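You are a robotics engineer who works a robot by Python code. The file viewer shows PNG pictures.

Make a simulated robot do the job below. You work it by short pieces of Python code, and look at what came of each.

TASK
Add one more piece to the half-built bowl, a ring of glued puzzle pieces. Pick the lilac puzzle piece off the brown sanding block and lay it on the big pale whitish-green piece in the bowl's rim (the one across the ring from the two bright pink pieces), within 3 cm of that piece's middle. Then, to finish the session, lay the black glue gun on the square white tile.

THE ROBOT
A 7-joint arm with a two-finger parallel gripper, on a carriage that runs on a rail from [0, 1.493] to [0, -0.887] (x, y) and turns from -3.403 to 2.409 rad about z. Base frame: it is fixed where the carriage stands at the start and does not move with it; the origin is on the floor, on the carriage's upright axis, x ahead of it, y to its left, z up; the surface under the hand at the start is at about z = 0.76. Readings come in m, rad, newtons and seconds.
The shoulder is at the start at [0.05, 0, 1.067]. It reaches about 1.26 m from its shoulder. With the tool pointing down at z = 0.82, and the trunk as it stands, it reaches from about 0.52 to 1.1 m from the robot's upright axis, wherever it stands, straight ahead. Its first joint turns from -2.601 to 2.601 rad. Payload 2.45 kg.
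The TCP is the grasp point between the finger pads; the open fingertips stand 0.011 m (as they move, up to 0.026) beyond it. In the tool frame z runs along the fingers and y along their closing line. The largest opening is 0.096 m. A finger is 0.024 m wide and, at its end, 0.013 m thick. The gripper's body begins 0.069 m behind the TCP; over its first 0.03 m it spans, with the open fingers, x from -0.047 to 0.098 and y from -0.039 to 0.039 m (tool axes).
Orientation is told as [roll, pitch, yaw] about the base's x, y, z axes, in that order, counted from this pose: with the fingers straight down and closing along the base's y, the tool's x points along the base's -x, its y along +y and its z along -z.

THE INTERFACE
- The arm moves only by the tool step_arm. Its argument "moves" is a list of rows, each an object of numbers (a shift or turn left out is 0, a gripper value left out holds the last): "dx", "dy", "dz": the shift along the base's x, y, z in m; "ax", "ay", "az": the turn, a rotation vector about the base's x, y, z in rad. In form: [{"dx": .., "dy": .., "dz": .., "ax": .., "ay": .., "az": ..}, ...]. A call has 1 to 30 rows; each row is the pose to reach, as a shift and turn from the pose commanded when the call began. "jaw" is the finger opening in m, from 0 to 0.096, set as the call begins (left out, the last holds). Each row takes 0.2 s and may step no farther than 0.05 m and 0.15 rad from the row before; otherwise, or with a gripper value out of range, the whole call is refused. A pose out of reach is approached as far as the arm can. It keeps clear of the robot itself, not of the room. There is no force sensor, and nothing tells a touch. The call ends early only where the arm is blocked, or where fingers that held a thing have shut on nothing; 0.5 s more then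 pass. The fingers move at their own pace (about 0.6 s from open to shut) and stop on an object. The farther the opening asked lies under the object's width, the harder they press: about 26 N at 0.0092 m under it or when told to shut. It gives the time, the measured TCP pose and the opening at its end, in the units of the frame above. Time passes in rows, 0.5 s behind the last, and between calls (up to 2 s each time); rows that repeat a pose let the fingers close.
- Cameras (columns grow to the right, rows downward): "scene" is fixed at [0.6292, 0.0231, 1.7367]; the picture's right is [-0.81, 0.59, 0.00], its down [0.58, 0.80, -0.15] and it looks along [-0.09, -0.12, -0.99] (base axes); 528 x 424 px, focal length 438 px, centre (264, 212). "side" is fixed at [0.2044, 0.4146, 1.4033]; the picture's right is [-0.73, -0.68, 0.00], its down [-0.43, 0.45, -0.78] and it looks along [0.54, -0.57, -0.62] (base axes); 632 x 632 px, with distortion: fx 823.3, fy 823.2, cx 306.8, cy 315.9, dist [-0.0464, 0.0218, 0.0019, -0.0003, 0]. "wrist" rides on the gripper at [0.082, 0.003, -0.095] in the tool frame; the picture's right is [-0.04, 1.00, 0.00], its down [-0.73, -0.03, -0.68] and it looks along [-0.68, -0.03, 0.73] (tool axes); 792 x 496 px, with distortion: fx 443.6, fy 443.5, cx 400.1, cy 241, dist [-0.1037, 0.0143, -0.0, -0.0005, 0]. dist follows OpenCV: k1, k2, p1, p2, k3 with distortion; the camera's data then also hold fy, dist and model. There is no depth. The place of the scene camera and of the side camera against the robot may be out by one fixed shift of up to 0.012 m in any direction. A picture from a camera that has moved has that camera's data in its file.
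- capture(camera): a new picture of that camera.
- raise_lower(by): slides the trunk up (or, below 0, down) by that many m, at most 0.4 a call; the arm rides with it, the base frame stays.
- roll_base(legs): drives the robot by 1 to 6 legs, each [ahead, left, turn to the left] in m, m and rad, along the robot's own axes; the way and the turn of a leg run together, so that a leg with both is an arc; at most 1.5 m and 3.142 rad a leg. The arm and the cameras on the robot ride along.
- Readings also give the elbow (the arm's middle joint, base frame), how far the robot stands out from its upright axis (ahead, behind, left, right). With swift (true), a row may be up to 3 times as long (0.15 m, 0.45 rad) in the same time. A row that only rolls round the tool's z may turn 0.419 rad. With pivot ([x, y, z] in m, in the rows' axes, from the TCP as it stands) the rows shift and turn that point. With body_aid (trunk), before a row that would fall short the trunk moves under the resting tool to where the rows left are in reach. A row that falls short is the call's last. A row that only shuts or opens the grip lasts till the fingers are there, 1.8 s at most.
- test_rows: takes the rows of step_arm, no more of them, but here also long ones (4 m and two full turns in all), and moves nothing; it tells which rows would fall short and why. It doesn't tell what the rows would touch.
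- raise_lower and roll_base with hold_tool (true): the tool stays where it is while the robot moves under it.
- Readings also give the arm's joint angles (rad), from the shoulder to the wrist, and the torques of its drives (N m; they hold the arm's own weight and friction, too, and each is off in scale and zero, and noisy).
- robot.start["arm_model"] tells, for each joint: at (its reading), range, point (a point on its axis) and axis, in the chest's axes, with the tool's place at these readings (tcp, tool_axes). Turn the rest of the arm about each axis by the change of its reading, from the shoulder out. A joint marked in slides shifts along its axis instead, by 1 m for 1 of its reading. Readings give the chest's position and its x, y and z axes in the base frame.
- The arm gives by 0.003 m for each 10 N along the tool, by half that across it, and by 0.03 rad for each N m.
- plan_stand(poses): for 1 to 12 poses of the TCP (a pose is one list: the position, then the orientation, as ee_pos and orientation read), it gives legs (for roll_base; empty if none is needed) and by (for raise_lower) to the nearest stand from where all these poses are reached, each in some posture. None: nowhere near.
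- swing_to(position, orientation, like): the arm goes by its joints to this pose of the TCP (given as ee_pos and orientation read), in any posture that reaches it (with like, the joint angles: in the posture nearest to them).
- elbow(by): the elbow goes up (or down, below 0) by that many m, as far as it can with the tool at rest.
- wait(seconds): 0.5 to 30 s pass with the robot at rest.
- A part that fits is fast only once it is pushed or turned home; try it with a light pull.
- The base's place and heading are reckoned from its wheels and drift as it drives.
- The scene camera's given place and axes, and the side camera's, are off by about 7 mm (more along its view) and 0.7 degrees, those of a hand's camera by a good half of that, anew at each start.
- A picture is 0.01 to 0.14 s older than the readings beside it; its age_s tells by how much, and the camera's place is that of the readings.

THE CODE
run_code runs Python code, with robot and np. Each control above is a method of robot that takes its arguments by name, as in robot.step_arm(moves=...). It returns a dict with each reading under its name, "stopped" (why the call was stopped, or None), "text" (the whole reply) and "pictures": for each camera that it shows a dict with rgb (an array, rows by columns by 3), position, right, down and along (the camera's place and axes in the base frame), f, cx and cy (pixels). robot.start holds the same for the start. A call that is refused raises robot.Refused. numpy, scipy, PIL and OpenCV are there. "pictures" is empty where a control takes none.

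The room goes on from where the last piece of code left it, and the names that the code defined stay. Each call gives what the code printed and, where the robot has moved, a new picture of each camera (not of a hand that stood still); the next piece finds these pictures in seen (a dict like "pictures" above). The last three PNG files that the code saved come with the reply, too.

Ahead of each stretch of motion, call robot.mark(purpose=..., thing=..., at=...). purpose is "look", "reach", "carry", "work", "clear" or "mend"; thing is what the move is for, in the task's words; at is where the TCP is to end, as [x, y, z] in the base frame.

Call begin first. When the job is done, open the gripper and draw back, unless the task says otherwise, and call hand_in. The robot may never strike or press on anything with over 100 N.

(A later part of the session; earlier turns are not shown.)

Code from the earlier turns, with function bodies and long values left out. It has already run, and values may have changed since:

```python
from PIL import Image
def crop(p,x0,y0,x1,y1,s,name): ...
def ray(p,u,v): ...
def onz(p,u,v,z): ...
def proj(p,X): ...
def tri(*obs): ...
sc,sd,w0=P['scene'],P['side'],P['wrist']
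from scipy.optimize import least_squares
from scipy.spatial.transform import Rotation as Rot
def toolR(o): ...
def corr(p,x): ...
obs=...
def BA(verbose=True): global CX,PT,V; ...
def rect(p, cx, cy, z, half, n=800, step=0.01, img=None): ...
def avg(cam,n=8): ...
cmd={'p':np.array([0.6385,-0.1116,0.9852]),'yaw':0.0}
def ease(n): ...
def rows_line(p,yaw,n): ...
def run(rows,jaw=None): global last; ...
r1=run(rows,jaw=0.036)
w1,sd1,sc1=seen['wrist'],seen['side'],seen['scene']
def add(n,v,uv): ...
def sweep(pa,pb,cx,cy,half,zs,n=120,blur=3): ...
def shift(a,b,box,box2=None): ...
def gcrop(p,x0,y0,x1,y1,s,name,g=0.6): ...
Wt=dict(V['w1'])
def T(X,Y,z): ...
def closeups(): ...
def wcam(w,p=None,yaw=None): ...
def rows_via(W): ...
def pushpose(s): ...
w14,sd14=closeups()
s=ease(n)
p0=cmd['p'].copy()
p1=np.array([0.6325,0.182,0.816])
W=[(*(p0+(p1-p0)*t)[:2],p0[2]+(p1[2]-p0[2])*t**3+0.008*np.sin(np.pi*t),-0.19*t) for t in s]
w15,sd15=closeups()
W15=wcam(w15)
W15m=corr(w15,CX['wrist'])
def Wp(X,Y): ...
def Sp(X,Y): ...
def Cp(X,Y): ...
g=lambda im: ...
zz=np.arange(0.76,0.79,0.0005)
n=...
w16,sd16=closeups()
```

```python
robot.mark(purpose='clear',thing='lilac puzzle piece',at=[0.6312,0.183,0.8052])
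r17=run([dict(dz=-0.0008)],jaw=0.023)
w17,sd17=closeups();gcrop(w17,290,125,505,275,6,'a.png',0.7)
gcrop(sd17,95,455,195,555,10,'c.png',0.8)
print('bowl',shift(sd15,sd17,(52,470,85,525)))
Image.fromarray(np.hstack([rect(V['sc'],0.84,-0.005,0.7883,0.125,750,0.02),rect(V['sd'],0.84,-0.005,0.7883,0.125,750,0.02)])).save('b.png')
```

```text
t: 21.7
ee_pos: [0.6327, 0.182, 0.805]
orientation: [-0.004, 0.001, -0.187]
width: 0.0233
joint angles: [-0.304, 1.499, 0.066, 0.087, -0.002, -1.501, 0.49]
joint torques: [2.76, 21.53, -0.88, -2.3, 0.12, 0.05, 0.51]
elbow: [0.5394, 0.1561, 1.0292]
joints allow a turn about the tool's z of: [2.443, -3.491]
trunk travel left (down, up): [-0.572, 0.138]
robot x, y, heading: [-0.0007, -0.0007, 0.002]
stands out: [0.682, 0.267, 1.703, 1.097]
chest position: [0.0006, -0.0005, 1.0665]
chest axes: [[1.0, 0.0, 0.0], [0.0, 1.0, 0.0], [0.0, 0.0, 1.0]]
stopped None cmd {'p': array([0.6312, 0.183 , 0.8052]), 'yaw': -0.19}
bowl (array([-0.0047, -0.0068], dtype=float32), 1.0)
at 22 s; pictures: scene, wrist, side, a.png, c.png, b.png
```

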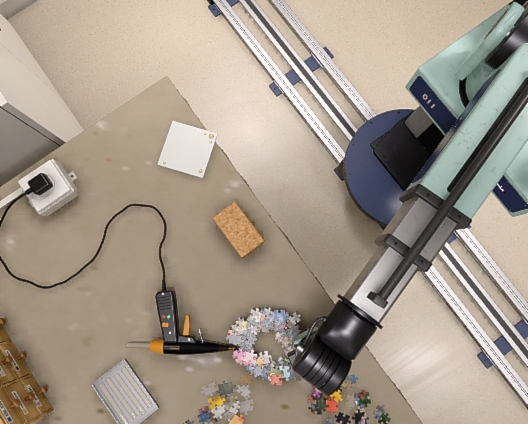

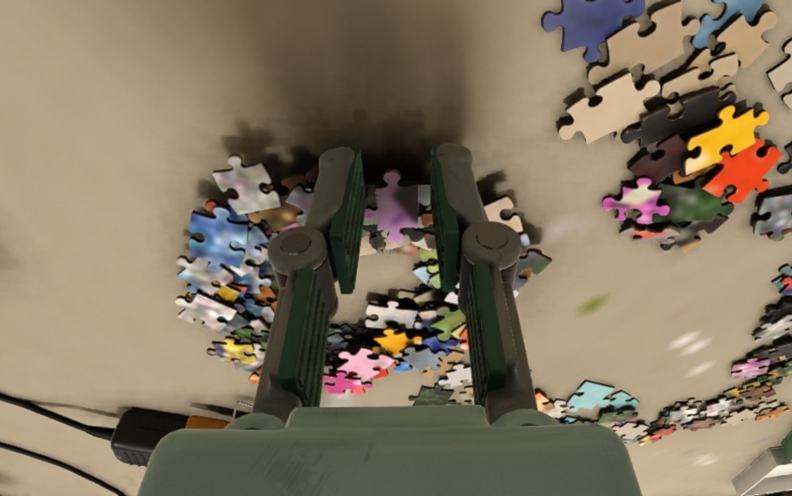

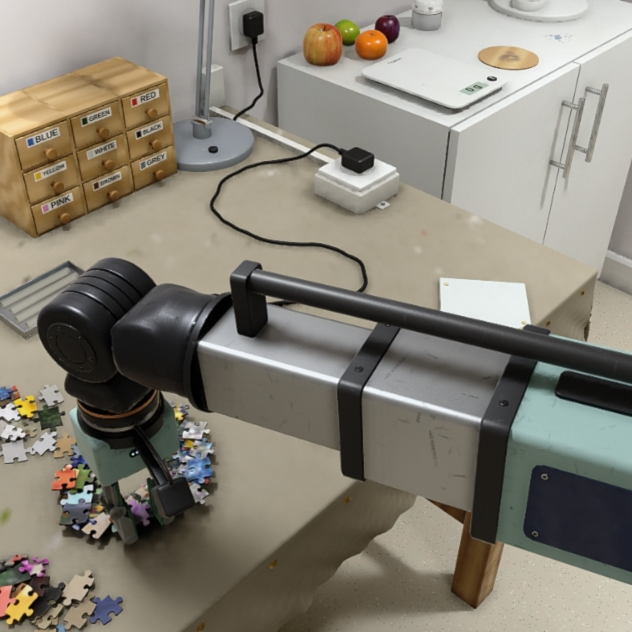

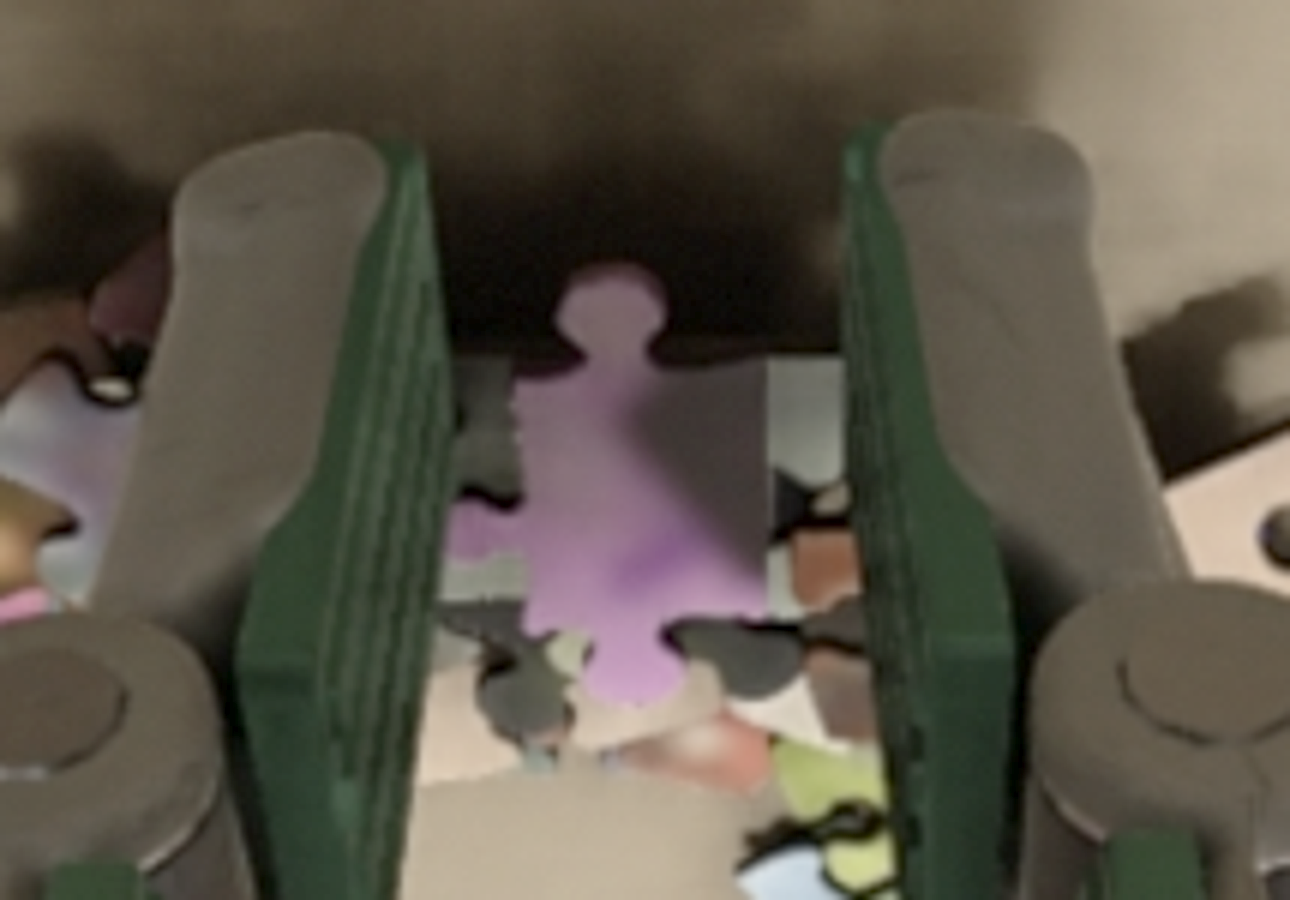

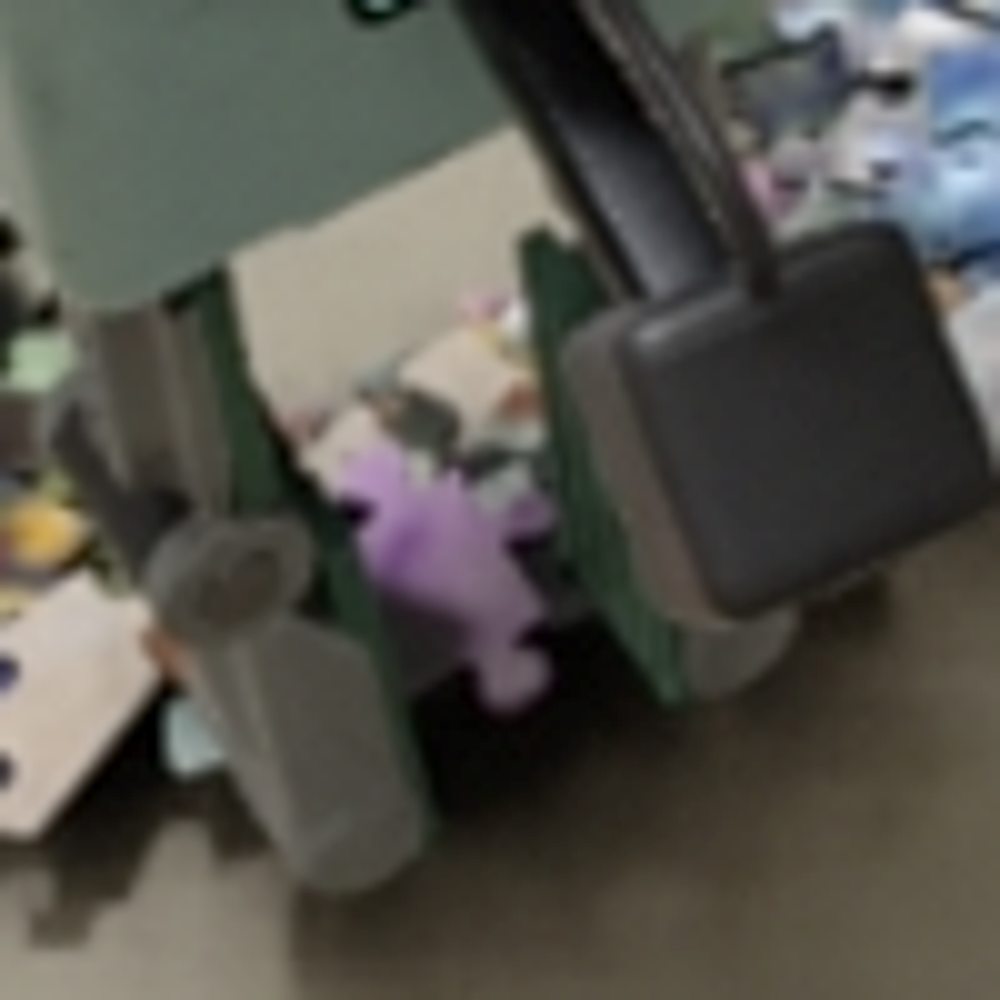

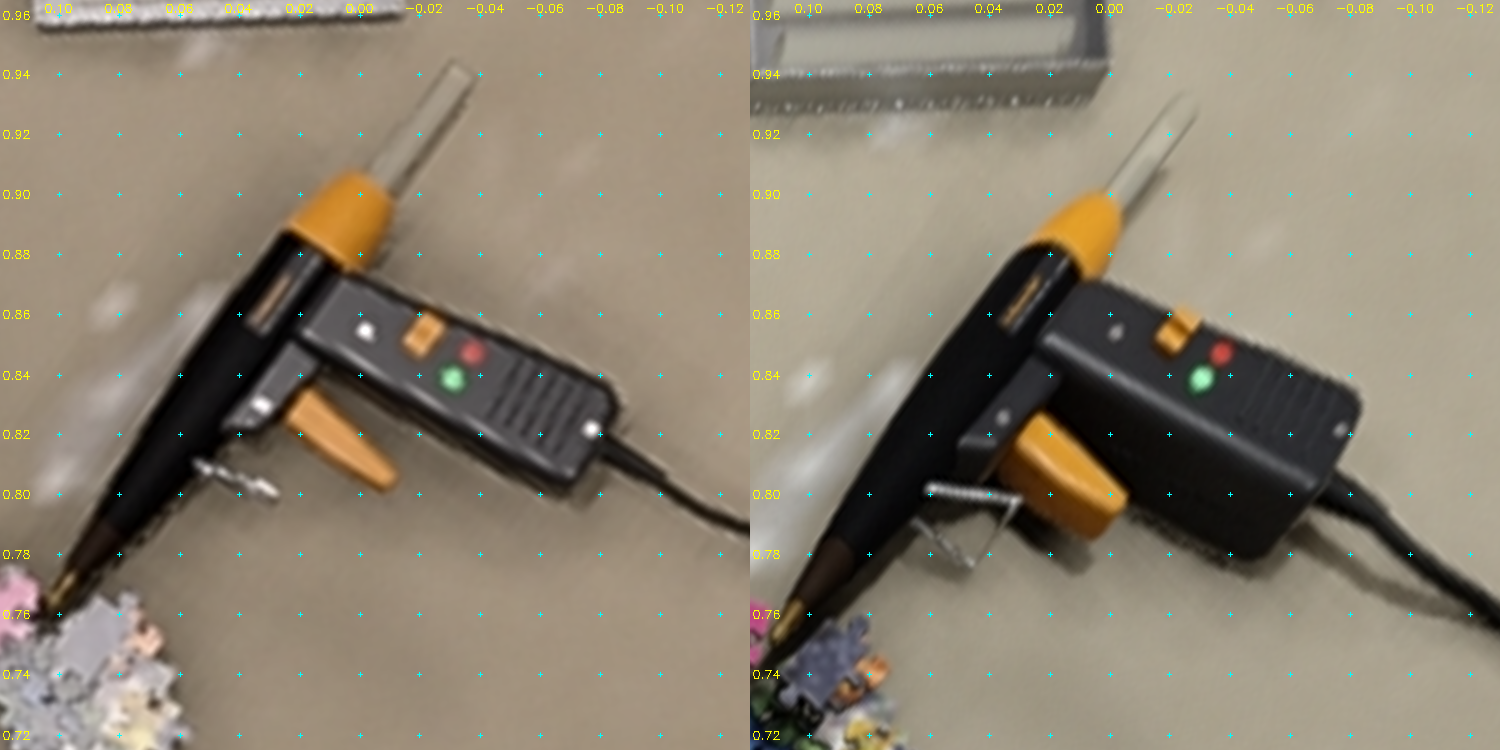

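```python
def bez(Pts,t):
    Pts=[np.array(p,float) for p in Pts]
    while len(Pts)>1: Pts=[a*(1-t)+b*t for a,b in zip(Pts,Pts[1:])]
    return Pts[0]
def trap(n,k=3):
    v=np.minimum(1,np.minimum(np.arange(1,n+1),np.arange(n,0,-1))/k);return np.cumsum(v)/v.sum()
G=np.array([0.8348,-0.0444]);YG=np.radians(-114.5)
p0=cmd['p'].copy();y0=cmd['yaw'];n=16
ys=np.r_[0,trap(n-1,3)]
W=[(*bez([p0,p0+[-0.003,0,0.08],[G[0]-0.02,G[1]+0.03,0.895],[*G,0.848]],t),y0+(YG-y0)*s) for t,s in zip(trap(n,2),ys)]
print(np.array(W),np.abs(np.diff(np.array(W),axis=0)).max(0))
rows=rows_via(W);tr=robot.test_rows(moves=rows)['text'];print(tr)
if 'every row' in tr:
    robot.mark(purpose='reach',thing='black glue gun',at=[float(G[0]),float(G[1]),0.791])
    r18=run(rows,jaw=0.054)
```

```text
[[ 0.6315  0.1824  0.813  -0.19  ]
 [ 0.6356  0.1774  0.8271 -0.2364]
 [ 0.6439  0.1682  0.8394 -0.3291]
 [ 0.6555  0.1554  0.8499 -0.4682]
 [ 0.6701  0.1396  0.8586 -0.6073]
 [ 0.6868  0.1214  0.8655 -0.7464]
 [ 0.7051  0.1015  0.8707 -0.8855]
 [ 0.7244  0.0805  0.8742 -1.0246]
 [ 0.7439  0.0592  0.876  -1.1638]
 [ 0.7632  0.0381  0.8761 -1.3029]
 [ 0.7814  0.0179  0.8746 -1.442 ]
 [ 0.7981 -0.0007  0.8715 -1.5811]
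 [ 0.8126 -0.0171  0.8667 -1.7202]
 [ 0.8242 -0.0307  0.8604 -1.8593]
 [ 0.8323 -0.0409  0.8525 -1.952 ]
 [ 0.8348 -0.0444  0.848  -1.9984]] [0.0196 0.0213 0.0141 0.1391]
every row is in reach
t: 25.4
ee_pos: [0.836, -0.0458, 0.8488]
orientation: [-0.003, 0.001, -1.997]
width: 0.0542
joint angles: [0.058, 1.569, 0.154, 0.173, 0.003, -1.571, 1.939]
joint torques: [3.21, 27.72, 1.02, -0.61, 0.21, -0.03, 0.45]
elbow: [0.7346, -0.0441, 1.0667]
joints allow a turn about the tool's z of: [1.047, -4.887]
trunk travel left (down, up): [-0.572, 0.138]
robot x, y, heading: [-0.0007, -0.0007, 0.002]
stands out: [0.895, 0.267, 1.703, 1.097]
chest position: [0.0007, -0.0006, 1.0665]
chest axes: [[1.0, 0.0, -0.0001], [0.0, 1.0, 0.0001], [0.0001, -0.0001, 1.0]]
stopped None cmd {'p': array([ 0.8348, -0.0444,  0.848 ]), 'yaw': -1.9984019935335073}
at 25 s; pictures: scene, wrist, side
```

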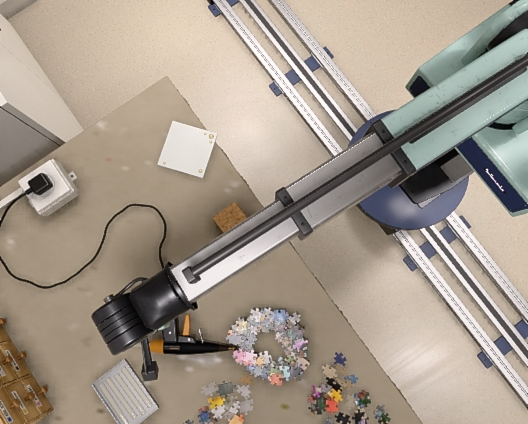

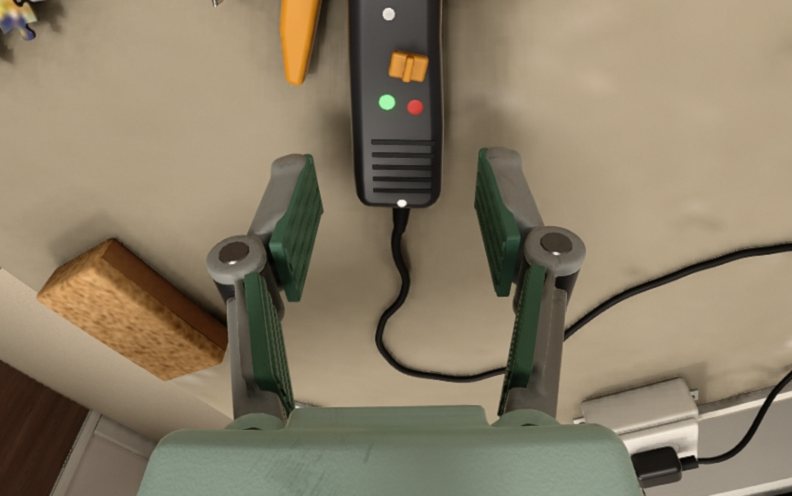

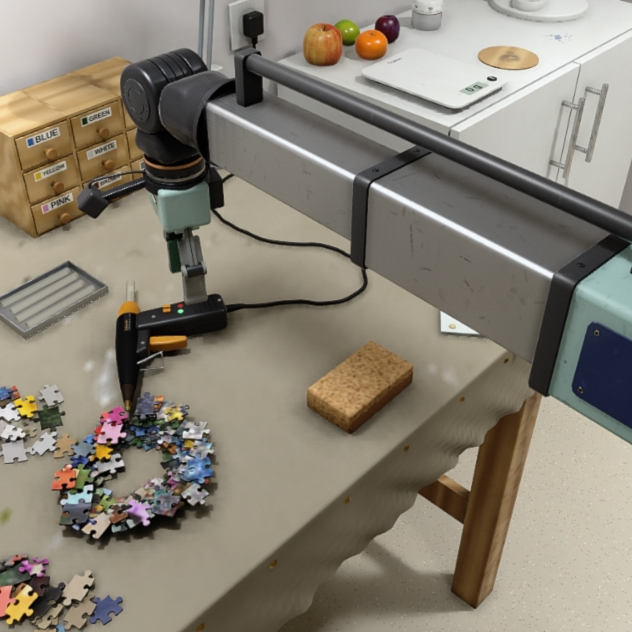

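```python
w18,sd18,sc18=seen['wrist'],seen['side'],seen['scene']
W18=wcam(w18)
for n,uv in dict(gled=(387,102),rled=(415,107),scr1=(402,203),scr2=(388.5,14)).items(): print(n,onz(W18,*uv,PT[n][2]+0.001),PT[n],tri((W18,*uv),(V['sd'],*obs[n]['sd']),(V['w0'],*obs[n]['w0'])))
for n,uv,z in[('trigger tip',(296,85),0.781),('switch',(418,83),0.791),('L',(351,110),.786),('L',(355,170),.786),('R',(442,110),.786),('R',(441,170),.786)]:
    print(n,onz(Wt,*uv,0.848-z))
Image.fromarray(rect(V['sc'],0.8,-0.2,0.76,0.36,1000,0.05,img=seen['scene']['rgb'] if False else r1['pictures'].get('scene',sc1)['rgb'])).save('a.png')
Image.fromarray(np.hstack([rect(V['sc'],0.65,0.178,0.776,0.04,600,img=sc18['rgb']),rect(V['sd'],0.65,0.178,0.776,0.04,600,img=sd18['rgb'])])).save('b.png')
```

```text
gled [ 0.8363 -0.031   0.7895] [ 0.8388 -0.0307  0.7885] (array([ 0.8371, -0.0304,  0.7902]), [0.0007, 0.001, 0.0006])
rled [ 0.8449 -0.0379  0.7891] [ 0.8478 -0.0376  0.7881] (array([ 0.8457, -0.0373,  0.7898]), [0.0007, 0.0011, 0.0008])
scr1 [ 0.8194 -0.0776  0.7892] [ 0.8218 -0.0773  0.7882] (array([ 0.8201, -0.0768,  0.7899]), [0.0004, 0.0008, 0.0005])
scr2 [ 0.8518 -0.0028  0.7893] [ 0.8546 -0.0023  0.7883] (array([ 0.8525, -0.0022,  0.7899]), [0.0008, 0.0011, 0.0005])
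trigger tip [ 0.0177 -0.04    0.067 ]
switch [0.0206 0.0078 0.057 ]
L [ 0.0083 -0.0188  0.062 ]
L [-0.02   -0.0202  0.062 ]
R [0.007  0.0172 0.062 ]
R [-0.0214  0.0173  0.062 ]
at 25 s; pictures: a.png, b.png
```

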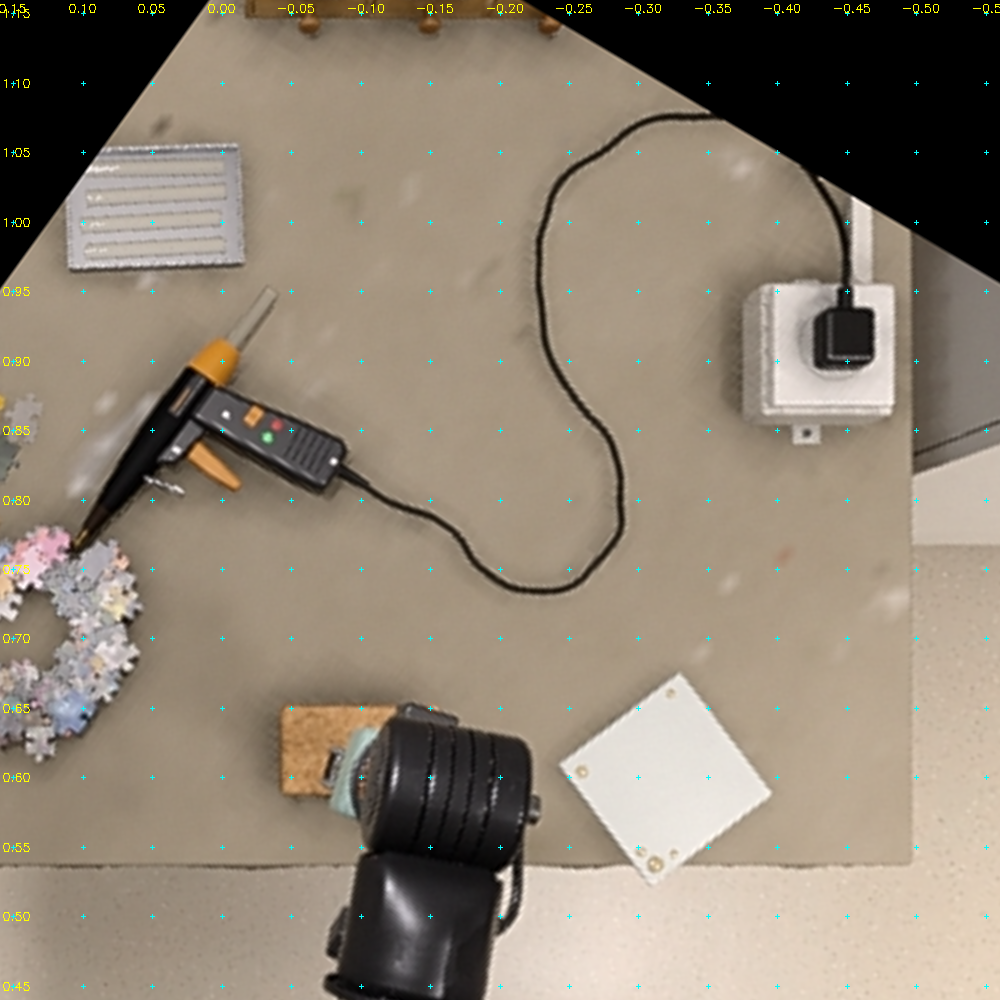

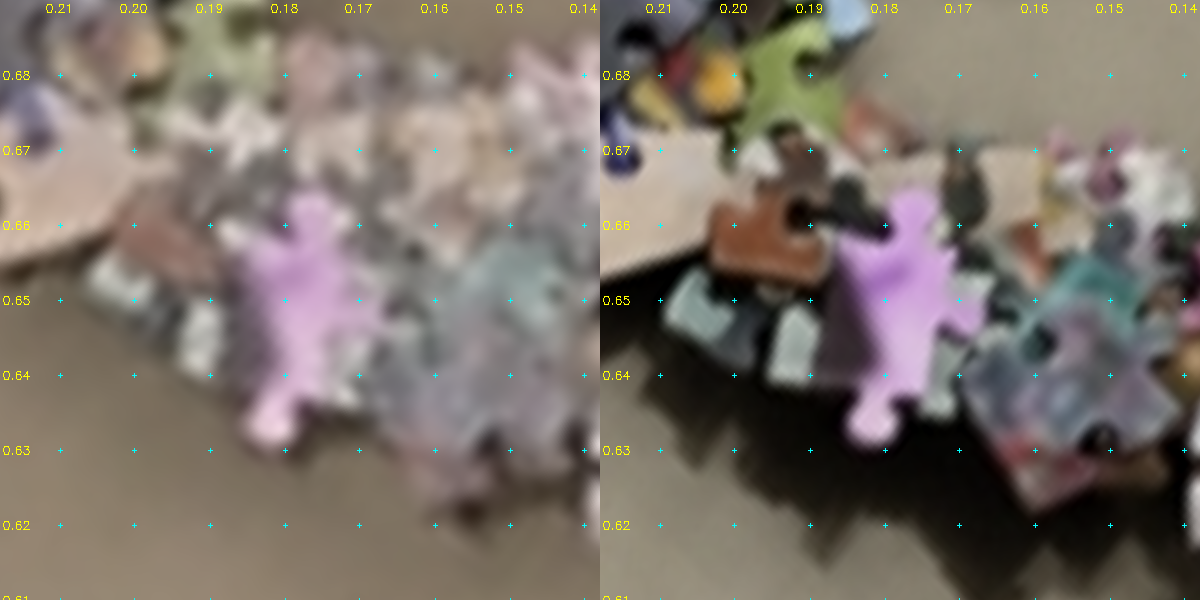

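```python
robot.mark(purpose='reach',thing='black glue gun',at=[0.8345,-0.0442,0.7915])
r19=run(rows_line([0.8345,-0.0442,0.7915],YG-0.015,5))
if not r19['stopped'] and abs(r19['ee_pos'][2]-0.7915)<0.003:
    r20=run([dict(dz=0)],jaw=0.022)
```

```text
t: 26.7
ee_pos: [0.8369, -0.0455, 0.7916]
orientation: [-0.004, 0.003, -2.012]
width: 0.0542
joint angles: [0.058, 1.496, 0.155, 0.175, 0.003, -1.499, 1.957]
joint torques: [2.36, 27.8, -0.63, -2.35, 0.12, 0.09, 0.39]
elbow: [0.7385, -0.0393, 1.0183]
joints allow a turn about the tool's z of: [1.047, -4.887]
trunk travel left (down, up): [-0.572, 0.138]
robot x, y, heading: [-0.0007, -0.0007, 0.002]
stands out: [0.897, 0.267, 1.703, 1.097]
chest position: [0.0006, -0.0005, 1.0665]
chest axes: [[1.0, 0.0, 0.0], [0.0, 1.0, 0.0], [0.0, 0.0, 1.0]]
stopped None cmd {'p': array([ 0.8345, -0.0442,  0.7915]), 'yaw': -2.0134019935335075}
t: 27.5
ee_pos: [0.8368, -0.0455, 0.7917]
orientation: [-0.004, 0.005, -2.012]
width: 0.0393
joint angles: [0.058, 1.496, 0.155, 0.175, 0.003, -1.499, 1.955]
joint torques: [2.96, 28.24, -1.0, -2.01, 0.13, 0.1, 0.36]
elbow: [0.7385, -0.0393, 1.0183]
joints allow a turn about the tool's z of: [1.047, -4.887]
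trunk travel left (down, up): [-0.572, 0.138]
robot x, y, heading: [-0.0007, -0.0007, 0.002]
stands out: [0.897, 0.267, 1.703, 1.097]
chest position: [0.0006, -0.0005, 1.0665]
chest axes: [[1.0, 0.0, 0.0], [0.0, 1.0, 0.0], [0.0, 0.0, 1.0]]
stopped None cmd {'p': array([ 0.8345, -0.0442,  0.7915]), 'yaw': -2.0134019935335075}
at 28 s; pictures: scene, wrist, side
```

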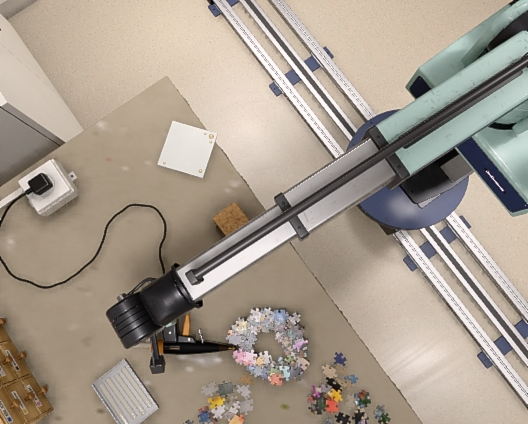

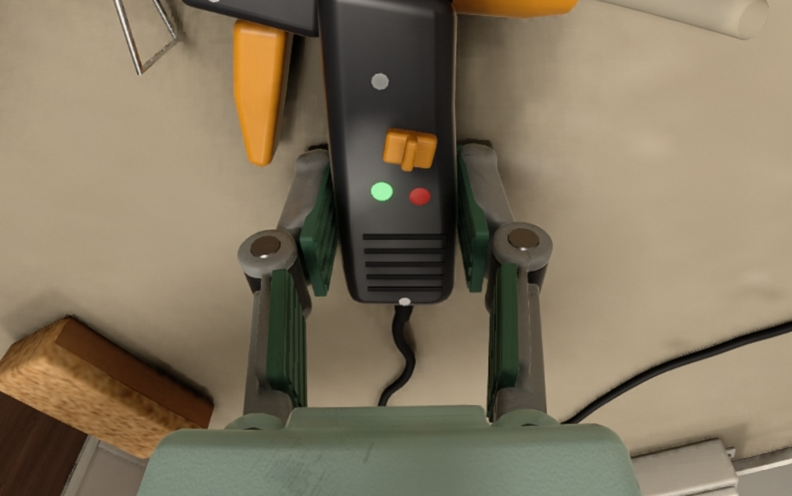

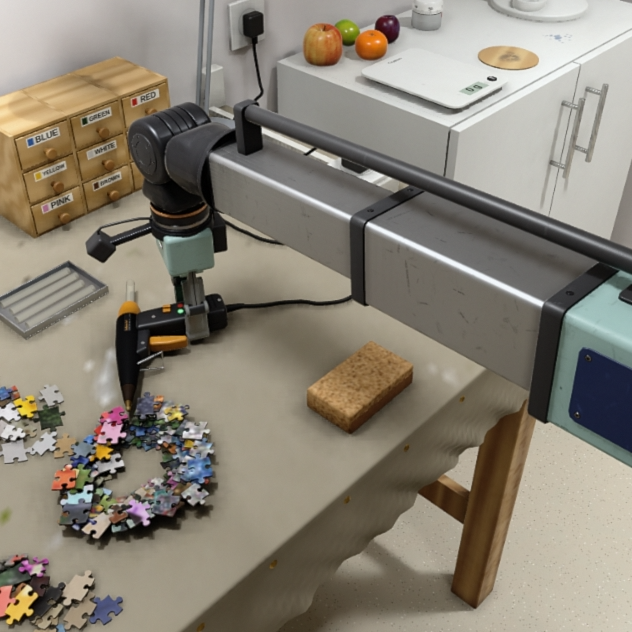

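```python
w20,sd20=seen['wrist'],seen['side']
robot.mark(purpose='carry',thing='black glue gun',at=[0.643,-0.304,0.798])
r21=run([dict(dx=0.81*b,dy=-0.59*b,dz=z) for b,z in[(0.001,0.004),(0.005,0.013),(0.010,0.027),(0.014,0.04),(0.015,0.046)]])
w21=robot.capture(camera='wrist')['pictures']['wrist'];sd21=robot.capture(camera='side')['pictures']['side']
print('gun in hand',shift(w20,w21,(362,66,398,98)),shift(w20,w21,(365,175,440,212)),'bowl',shift(sd,sd21,(52,440,215,500)))
```

```text
t: 28.9
ee_pos: [0.847, -0.0537, 0.8373]
orientation: [-0.004, 0.001, -2.012]
width: 0.0393
joint angles: [0.066, 1.553, 0.161, 0.18, 0.002, -1.557, 1.948]
joint torques: [2.94, 31.27, 1.25, -0.71, 0.23, -0.02, 0.4]
elbow: [0.7486, -0.0489, 1.0561]
joints allow a turn about the tool's z of: [1.047, -4.887]
trunk travel left (down, up): [-0.572, 0.138]
robot x, y, heading: [-0.0007, -0.0007, 0.002]
stands out: [0.909, 0.267, 1.703, 1.097]
chest position: [0.0008, -0.0005, 1.0665]
chest axes: [[1.0, 0.0, -0.0002], [0.0, 1.0, 0.0], [0.0002, 0.0, 1.0]]
stopped None cmd {'p': array([ 0.8467, -0.053 ,  0.8375]), 'yaw': -2.0134019935335075}
gun in hand (array([-0.0938, -7.8915], dtype=float32), 0.998) (array([-0.1461, -5.0421], dtype=float32), 0.985) bowl (array([-0.005 , -0.0063], dtype=float32), 0.999)
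at 29 s; pictures: scene, wrist, side
```

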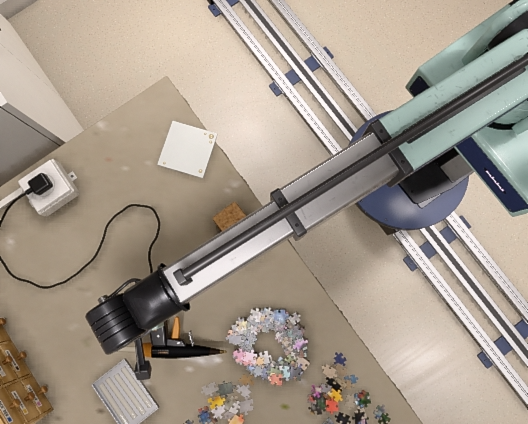

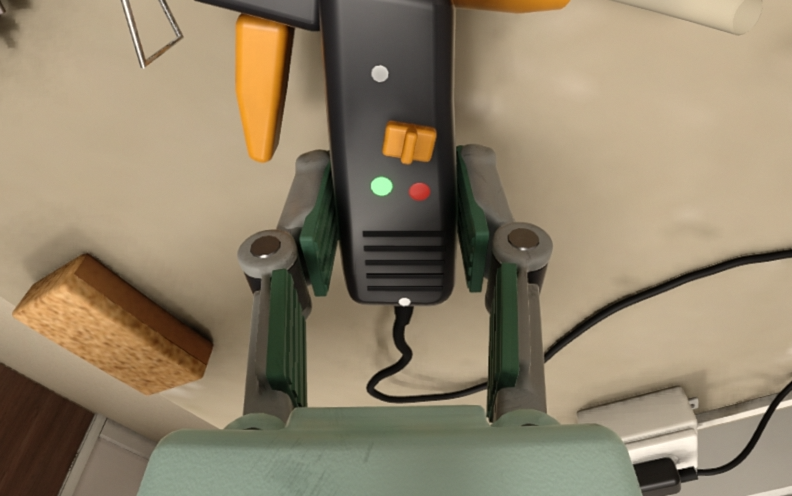

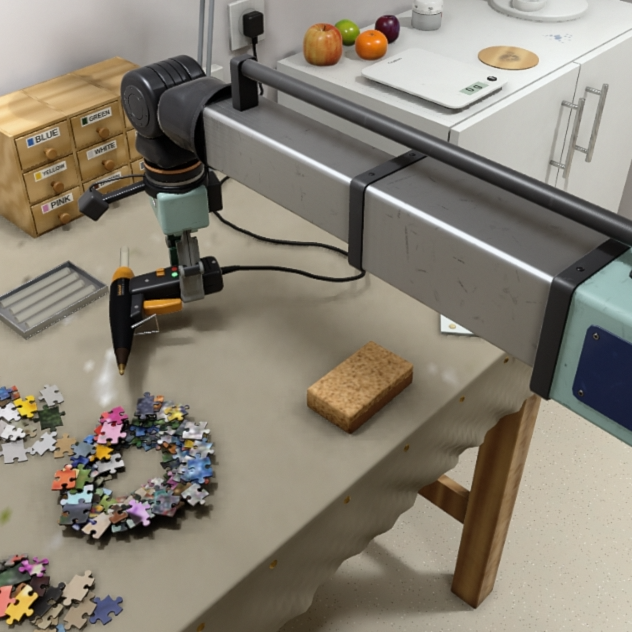

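```python
print('creep',shift(w21,seen['wrist'],(362,58,398,90)))
p0=cmd['p'].copy();y0=cmd['yaw'];y1=y0+np.radians(120);n=20
ys=np.r_[trap(18,4),1,1]
W=[(*bez([p0,[0.83,-0.10,0.868],[0.66,-0.25,0.868],[0.643,-0.304,0.826]],t),y0+(y1-y0)*s) for t,s in zip(trap(n,4),ys)]
A=np.array(W);print(np.abs(np.diff(A,axis=0)).max(0))
for w in A[::2]:
    R=Rot.from_euler('z',w[3]-y0).as_matrix()[:2,:2]
    print(w,'nozzle',w[:2]+R@[-0.07,0.148],'stick',w[:2]+R@[0.11,0.01])
rows=rows_via(W);tr=robot.test_rows(moves=rows)['text'];print(tr)
if 'every row' in tr:
    robot.mark(purpose='carry',thing='black glue gun',at=[0.643,-0.304,0.798])
    r22=run(rows)
```

```text
creep (array([-0.0017,  0.0076], dtype=float32), 1.0)
[0.0164 0.0177 0.0057 0.1396]
[ 0.8458 -0.0552  0.8388 -1.9785] nozzle [0.7707 0.0903] stick [ 0.9554 -0.0414]
[ 0.8389 -0.0677  0.8449 -1.804 ] nozzle [0.7396 0.0625] stick [ 0.9444 -0.0351]
[ 0.8195 -0.0934  0.8524 -1.5247] nozzle [0.6883 0.0044] stick [ 0.912  -0.0329]
[ 0.7927 -0.1242  0.8571 -1.2455] nozzle [ 0.6395 -0.0664] stick [ 0.8649 -0.0406]
[ 0.7614 -0.1583  0.8591 -0.9662] nozzle [ 0.5982 -0.1449] stick [ 0.8077 -0.058 ]
[ 0.7285 -0.1936  0.8581 -0.687 ] nozzle [ 0.568  -0.2257] stick [ 0.7454 -0.0844]
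[ 0.6972 -0.2282  0.854  -0.4077] nozzle [ 0.5517 -0.3033] stick [ 0.6833 -0.1186]
[ 0.6703 -0.2602  0.8467 -0.1284] nozzle [ 0.5512 -0.3725] stick [ 0.6268 -0.1587]
[ 0.6509 -0.2876  0.8361  0.0461] nozzle [ 0.553  -0.4189] stick [ 0.5904 -0.1952]
[ 0.6438 -0.3016  0.8278  0.081 ] nozzle [ 0.5507 -0.4362] stick [ 0.5802 -0.2113]
every row is in reach
t: 33.5
ee_pos: [0.6426, -0.3038, 0.8276]
orientation: [-0.001, 0.001, 0.081]
width: 0.0393
joint angles: [0.475, 1.534, 0.096, 0.112, -0.002, -1.536, -0.555]
joint torques: [2.81, 25.71, 0.44, -1.01, 0.02, 0.14, 0.35]
elbow: [0.5544, -0.259, 1.0493]
joints allow a turn about the tool's z of: [3.491, -2.443]
trunk travel left (down, up): [-0.572, 0.138]
robot x, y, heading: [-0.0007, -0.0007, 0.002]
stands out: [0.694, 0.267, 1.703, 1.097]
chest position: [0.0007, -0.0005, 1.0665]
chest axes: [[1.0, 0.0, -0.0001], [0.0, 1.0, 0.0001], [0.0001, -0.0001, 1.0]]
stopped None cmd {'p': array([ 0.643, -0.304,  0.826]), 'yaw': 0.0809931088596878}
at 33 s; pictures: scene, wrist, side
```

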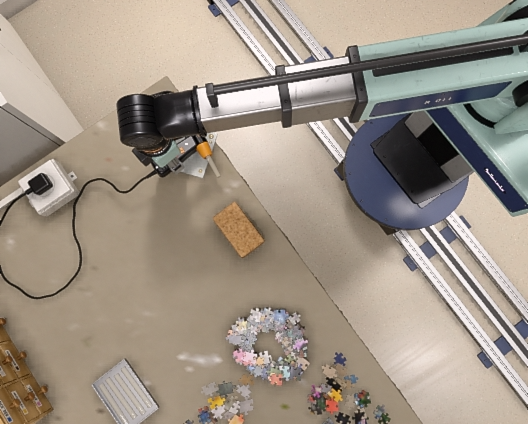

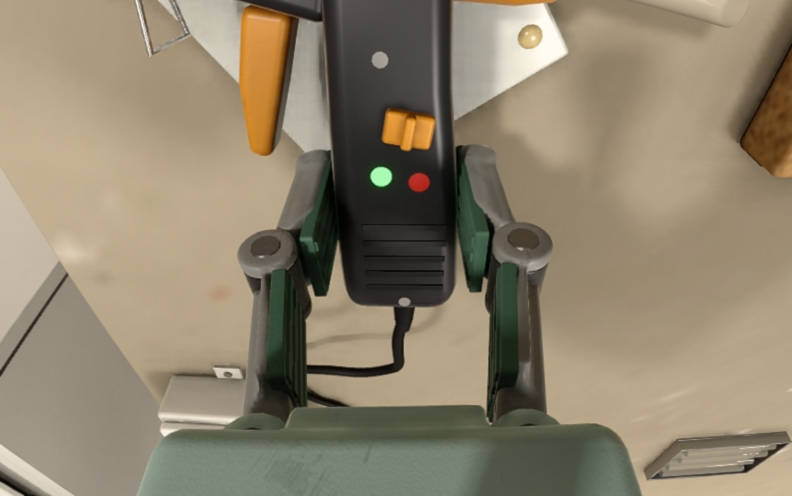

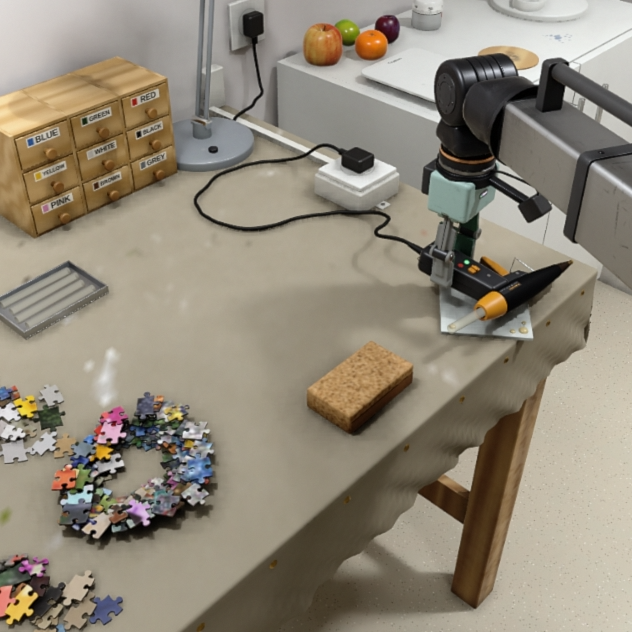

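```python
w22,sd22=seen['wrist'],seen['side']
def blob(w,u,v,r):
    a=np.asarray(w['rgb']).astype(float).max(2)[int(v-r):int(v+r+1),int(u-r):int(u+r+1)]
    m=np.clip(a-(np.percentile(a,40)+a.max())/2+15,0,30);yy,xx=np.mgrid[:a.shape[0],:a.shape[1]]
    return np.array([int(u-r)+(m*xx).sum()/m.sum()+.5,int(v-r)+(m*yy).sum()/m.sum()+.5])
u0=[blob(w20,380,81,13),blob(w20,381,191,14),blob(w20,419,196,14),blob(w20,404,301,8),np.array([140.5,74])]
u1=[blob(w22,380,60,13),blob(w22,381,176,14),blob(w22,419,182,14),blob(w22,404,302,8),np.array([152,54.5])]
X0=np.array([onz(Wt,*u,0.0016) for u in u0]);print(u0,u1,X0)
f=lambda x:((proj(Wt,Rot.from_rotvec([0,x[0],0]).apply(X0)+[x[1],0,x[2]])-u1)*np.array([1,1,1,1,.5])[:,None]).ravel()
s=least_squares(f,[0,0,0]);print(s.x,np.degrees(s.x[0]),s.fun)
gx=s.x
R=toolR([0,0,cmd['yaw']])
Xw=cmd['p']+(Rot.from_rotvec([0,gx[0],0]).apply(X0)+[gx[1],0,gx[2]])@R.T
print(Xw,proj(V['sd'],Xw))
print('tileD',onz(wcam(w22),567,52,0.7637),PT['tileD'])
crop(sd22,405,225,595,355,6,'a.png')
```

```text
[array([380.0301,  81.4361]), array([381.7476, 191.3959]), array([419.5622, 196.3139]), array([404.6465, 301.6514]), array([140.5,  74. ])] [array([380.0382,  60.0077]), array([381.3412, 176.6432]), array([419.0673, 182.4173]), array([404.4961, 302.1406]), array([152. ,  54.5])] [[ 0.045  -0.0025  0.0016]
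 [ 0.0125 -0.0042  0.0016]
 [ 0.0104  0.0065  0.0016]
 [-0.0368  0.0007  0.0016]
 [ 0.0505 -0.0603  0.0016]]
[-0.1253  0.0028  0.0021] -7.18119806946635 [ 0.5458  0.3552  0.2467  0.2147  0.0562 -0.0652 -0.0842 -0.0528 -0.1088
 -0.9652]
[[ 0.5961 -0.3103  0.8167]
 [ 0.6284 -0.3094  0.8208]
 [ 0.6296 -0.2986  0.8211]
 [ 0.6768 -0.3006  0.827 ]
 [ 0.5953 -0.3684  0.816 ]] [[488.6844 275.0096]
 [466.5617 261.733 ]
 [460.5472 264.8886]
 [430.7838 244.9081]
 [515.405  255.7312]]
tileD [ 0.6089 -0.2437  0.7637] [ 0.6086 -0.2404  0.7632]
at 33 s; pictures: a.png
```

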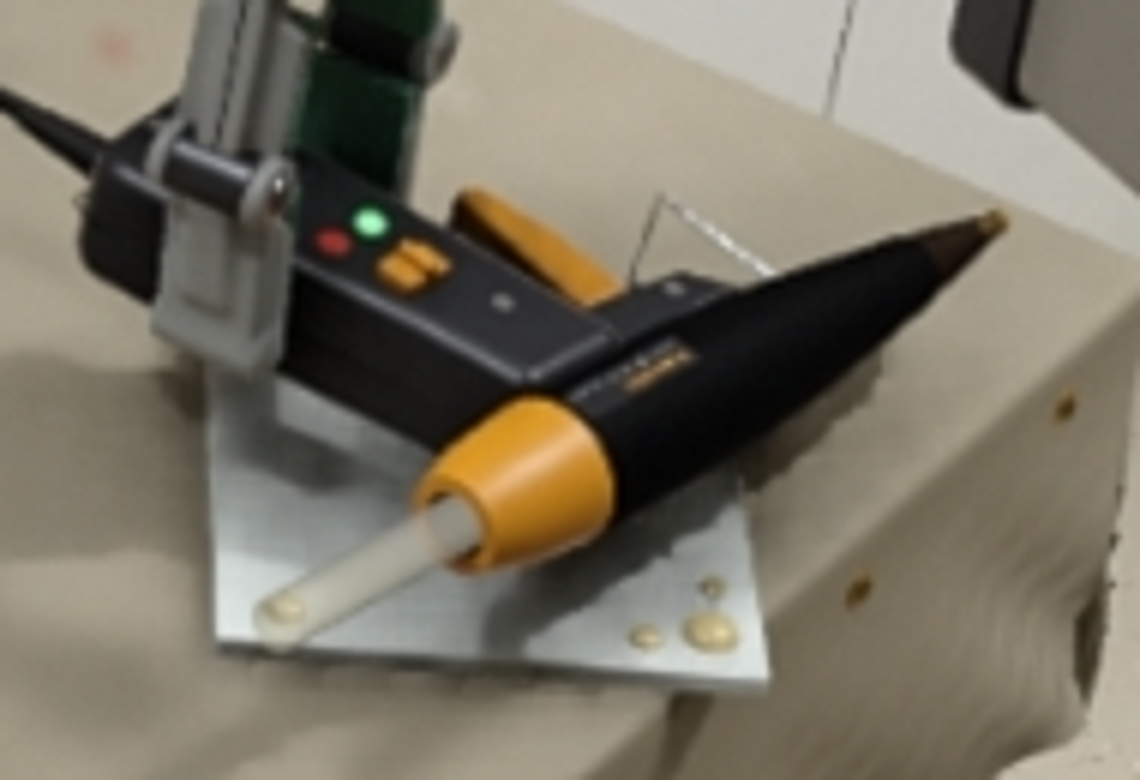

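```python
rv=-gx[0]*toolR([0,0,cmd['yaw']])[:,1]
d=np.array([0.6465,-0.3045,0.7988])-cmd['p']
rows=[dict(dx=float(d[0]*b),dy=float(d[1]*b),dz=float(d[2]*a),ax=float(rv[0]*b),ay=float(rv[1]*b)) for a,b in[(0.12,0.2),(0.4,0.6),(0.68,0.9),(0.89,1),(1,1)]]
robot.mark(purpose='carry',thing='black glue gun',at=[0.6465,-0.3045,0.7988])
r23=run(rows)
w23=robot.capture(camera='wrist')['pictures']['wrist'];sd23=robot.capture(camera='side')['pictures']['side']
print('gun in hand',shift(w22,w23,(362,44,398,76)))
crop(sd23,405,235,595,365,6,'a.png')
```

```text
t: 34.7
ee_pos: [0.6482, -0.305, 0.801]
orientation: [-0.001, 0.13, 0.083]
width: 0.0393
joint angles: [0.45, 1.496, 0.11, 0.126, -0.068, -1.606, -0.531]
joint torques: [2.45, 25.52, -0.61, -1.54, 0.05, 0.06, 0.43]
elbow: [0.5859, -0.2592, 1.0218]
joints allow a turn about the tool's z of: [3.491, -2.443]
trunk travel left (down, up): [-0.572, 0.138]
robot x, y, heading: [-0.0007, -0.0007, 0.002]
stands out: [0.729, 0.267, 1.703, 1.097]
chest position: [0.0006, -0.0005, 1.0665]
chest axes: [[1.0, 0.0, 0.0], [0.0, 1.0, 0.0], [0.0, 0.0, 1.0]]
stopped None cmd {'p': array([ 0.6465, -0.3045,  0.7988]), 'yaw': 0.0809931088596878}
gun in hand (array([-0.0198, -1.7094], dtype=float32), 0.999)
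at 35 s; pictures: scene, wrist, side, a.png
```

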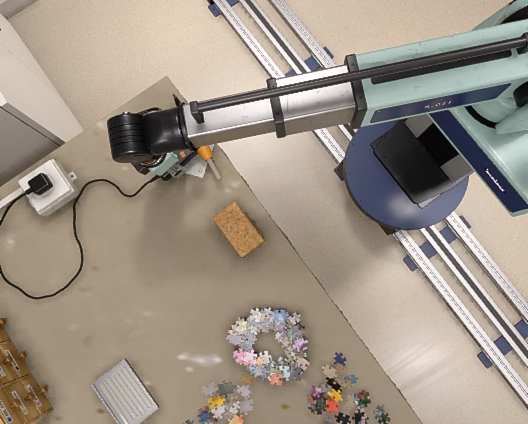

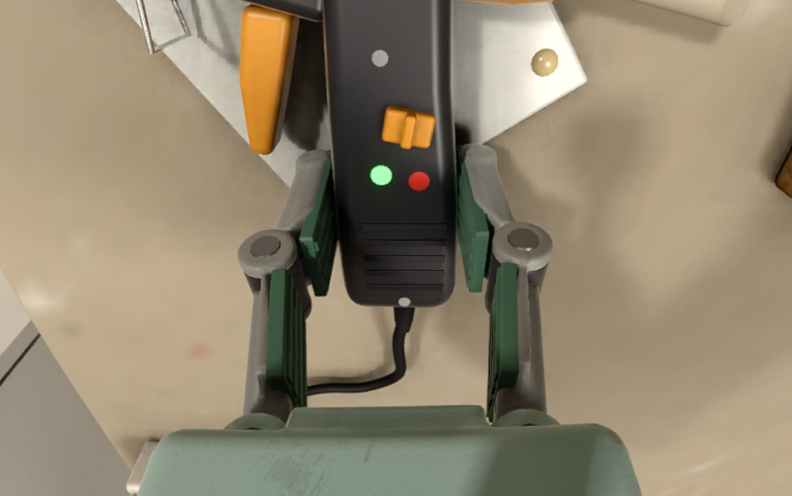

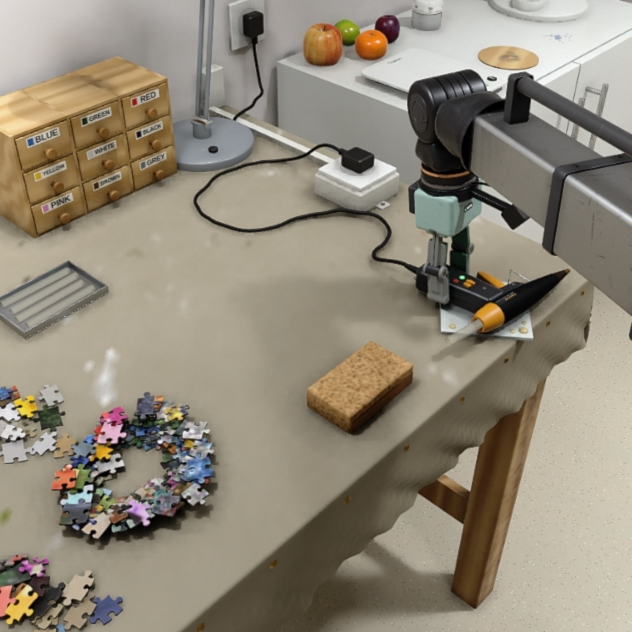

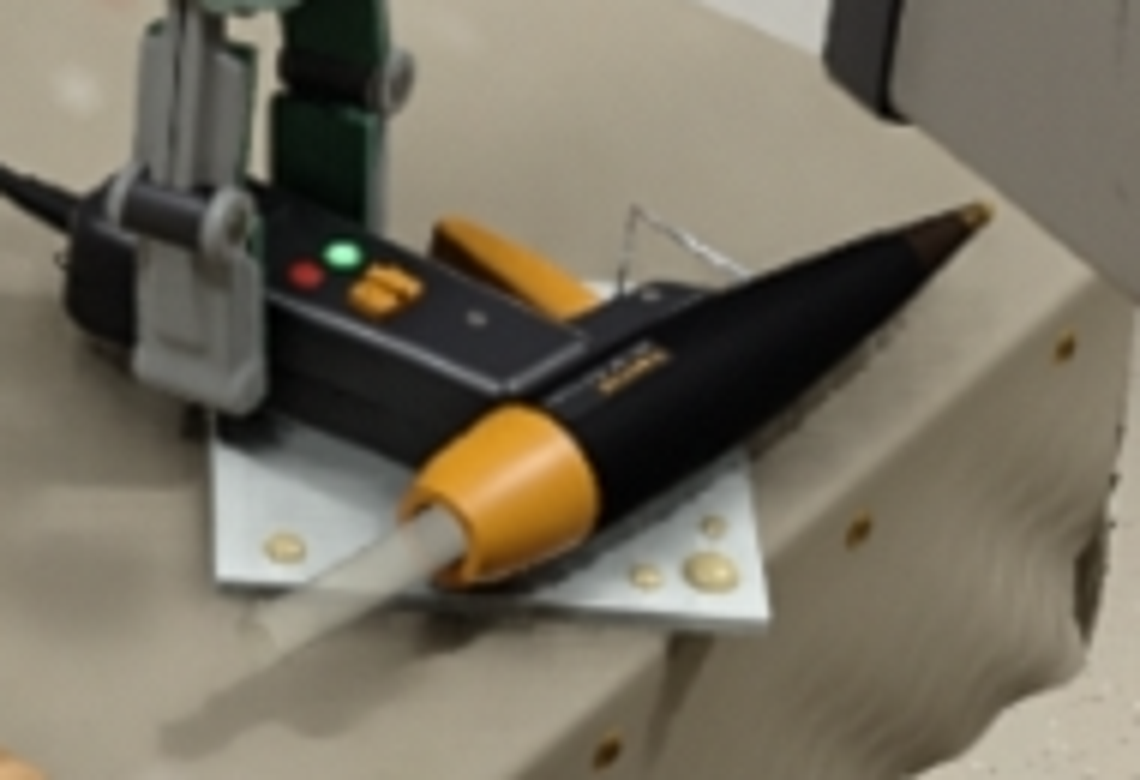

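```python
robot.mark(purpose='clear',thing='black glue gun',at=[0.675,-0.25,0.92])
r24=run([dict(dz=-0.0005)],jaw=0.054)
if r24['width']>0.05:
    n=8
    rows=[]
    for t in trap(n,3):
        p=bez([[0,0,0],[0.007,0,0.06],[0.012,0.005,0.10],[0.0285,0.0545,0.122]],t);b=max(0,(t-0.3)/0.7)
        rows.append(dict(dx=float(p[0]),dy=float(p[1]),dz=float(p[2]),ax=float(-rv[0]*b),ay=float(-rv[1]*b)))
    r25=run(rows)
```

```text
t: 35.5
ee_pos: [0.6483, -0.305, 0.801]
orientation: [0.004, 0.123, 0.083]
width: 0.0538
joint angles: [0.452, 1.496, 0.11, 0.126, -0.059, -1.604, -0.534]
joint torques: [2.75, 24.52, -0.93, -2.28, 0.09, -0.22, 0.41]
elbow: [0.5843, -0.2615, 1.0223]
joints allow a turn about the tool's z of: [3.491, -2.443]
trunk travel left (down, up): [-0.572, 0.138]
robot x, y, heading: [-0.0007, -0.0007, 0.002]
stands out: [0.727, 0.267, 1.703, 1.097]
chest position: [0.0006, -0.0005, 1.0665]
chest axes: [[1.0, 0.0, 0.0], [0.0, 1.0, 0.0], [0.0, 0.0, 1.0]]
stopped None cmd {'p': array([ 0.6465, -0.3045,  0.7983]), 'yaw': 0.0809931088596878}
t: 37.6
ee_pos: [0.675, -0.2502, 0.9198]
orientation: [-0.004, -0.001, 0.082]
width: 0.0538
joint angles: [0.38, 1.674, 0.099, 0.115, -0.002, -1.674, -0.464]
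joint torques: [3.12, 24.13, 4.45, 2.01, 0.17, 0.12, 0.36]
elbow: [0.5829, -0.2105, 1.1235]
joints allow a turn about the tool's z of: [3.316, -2.443]
trunk travel left (down, up): [-0.572, 0.138]
robot x, y, heading: [-0.0007, -0.0007, 0.002]
stands out: [0.722, 0.267, 1.703, 1.097]
chest position: [0.0005, -0.0005, 1.0665]
chest axes: [[1.0, 0.0, 0.0001], [0.0, 1.0, 0.0], [-0.0001, 0.0, 1.0]]
stopped None cmd {'p': array([ 0.675 , -0.25  ,  0.9203]), 'yaw': 0.0809931088596878}
at 38 s; pictures: scene, wrist, side
```

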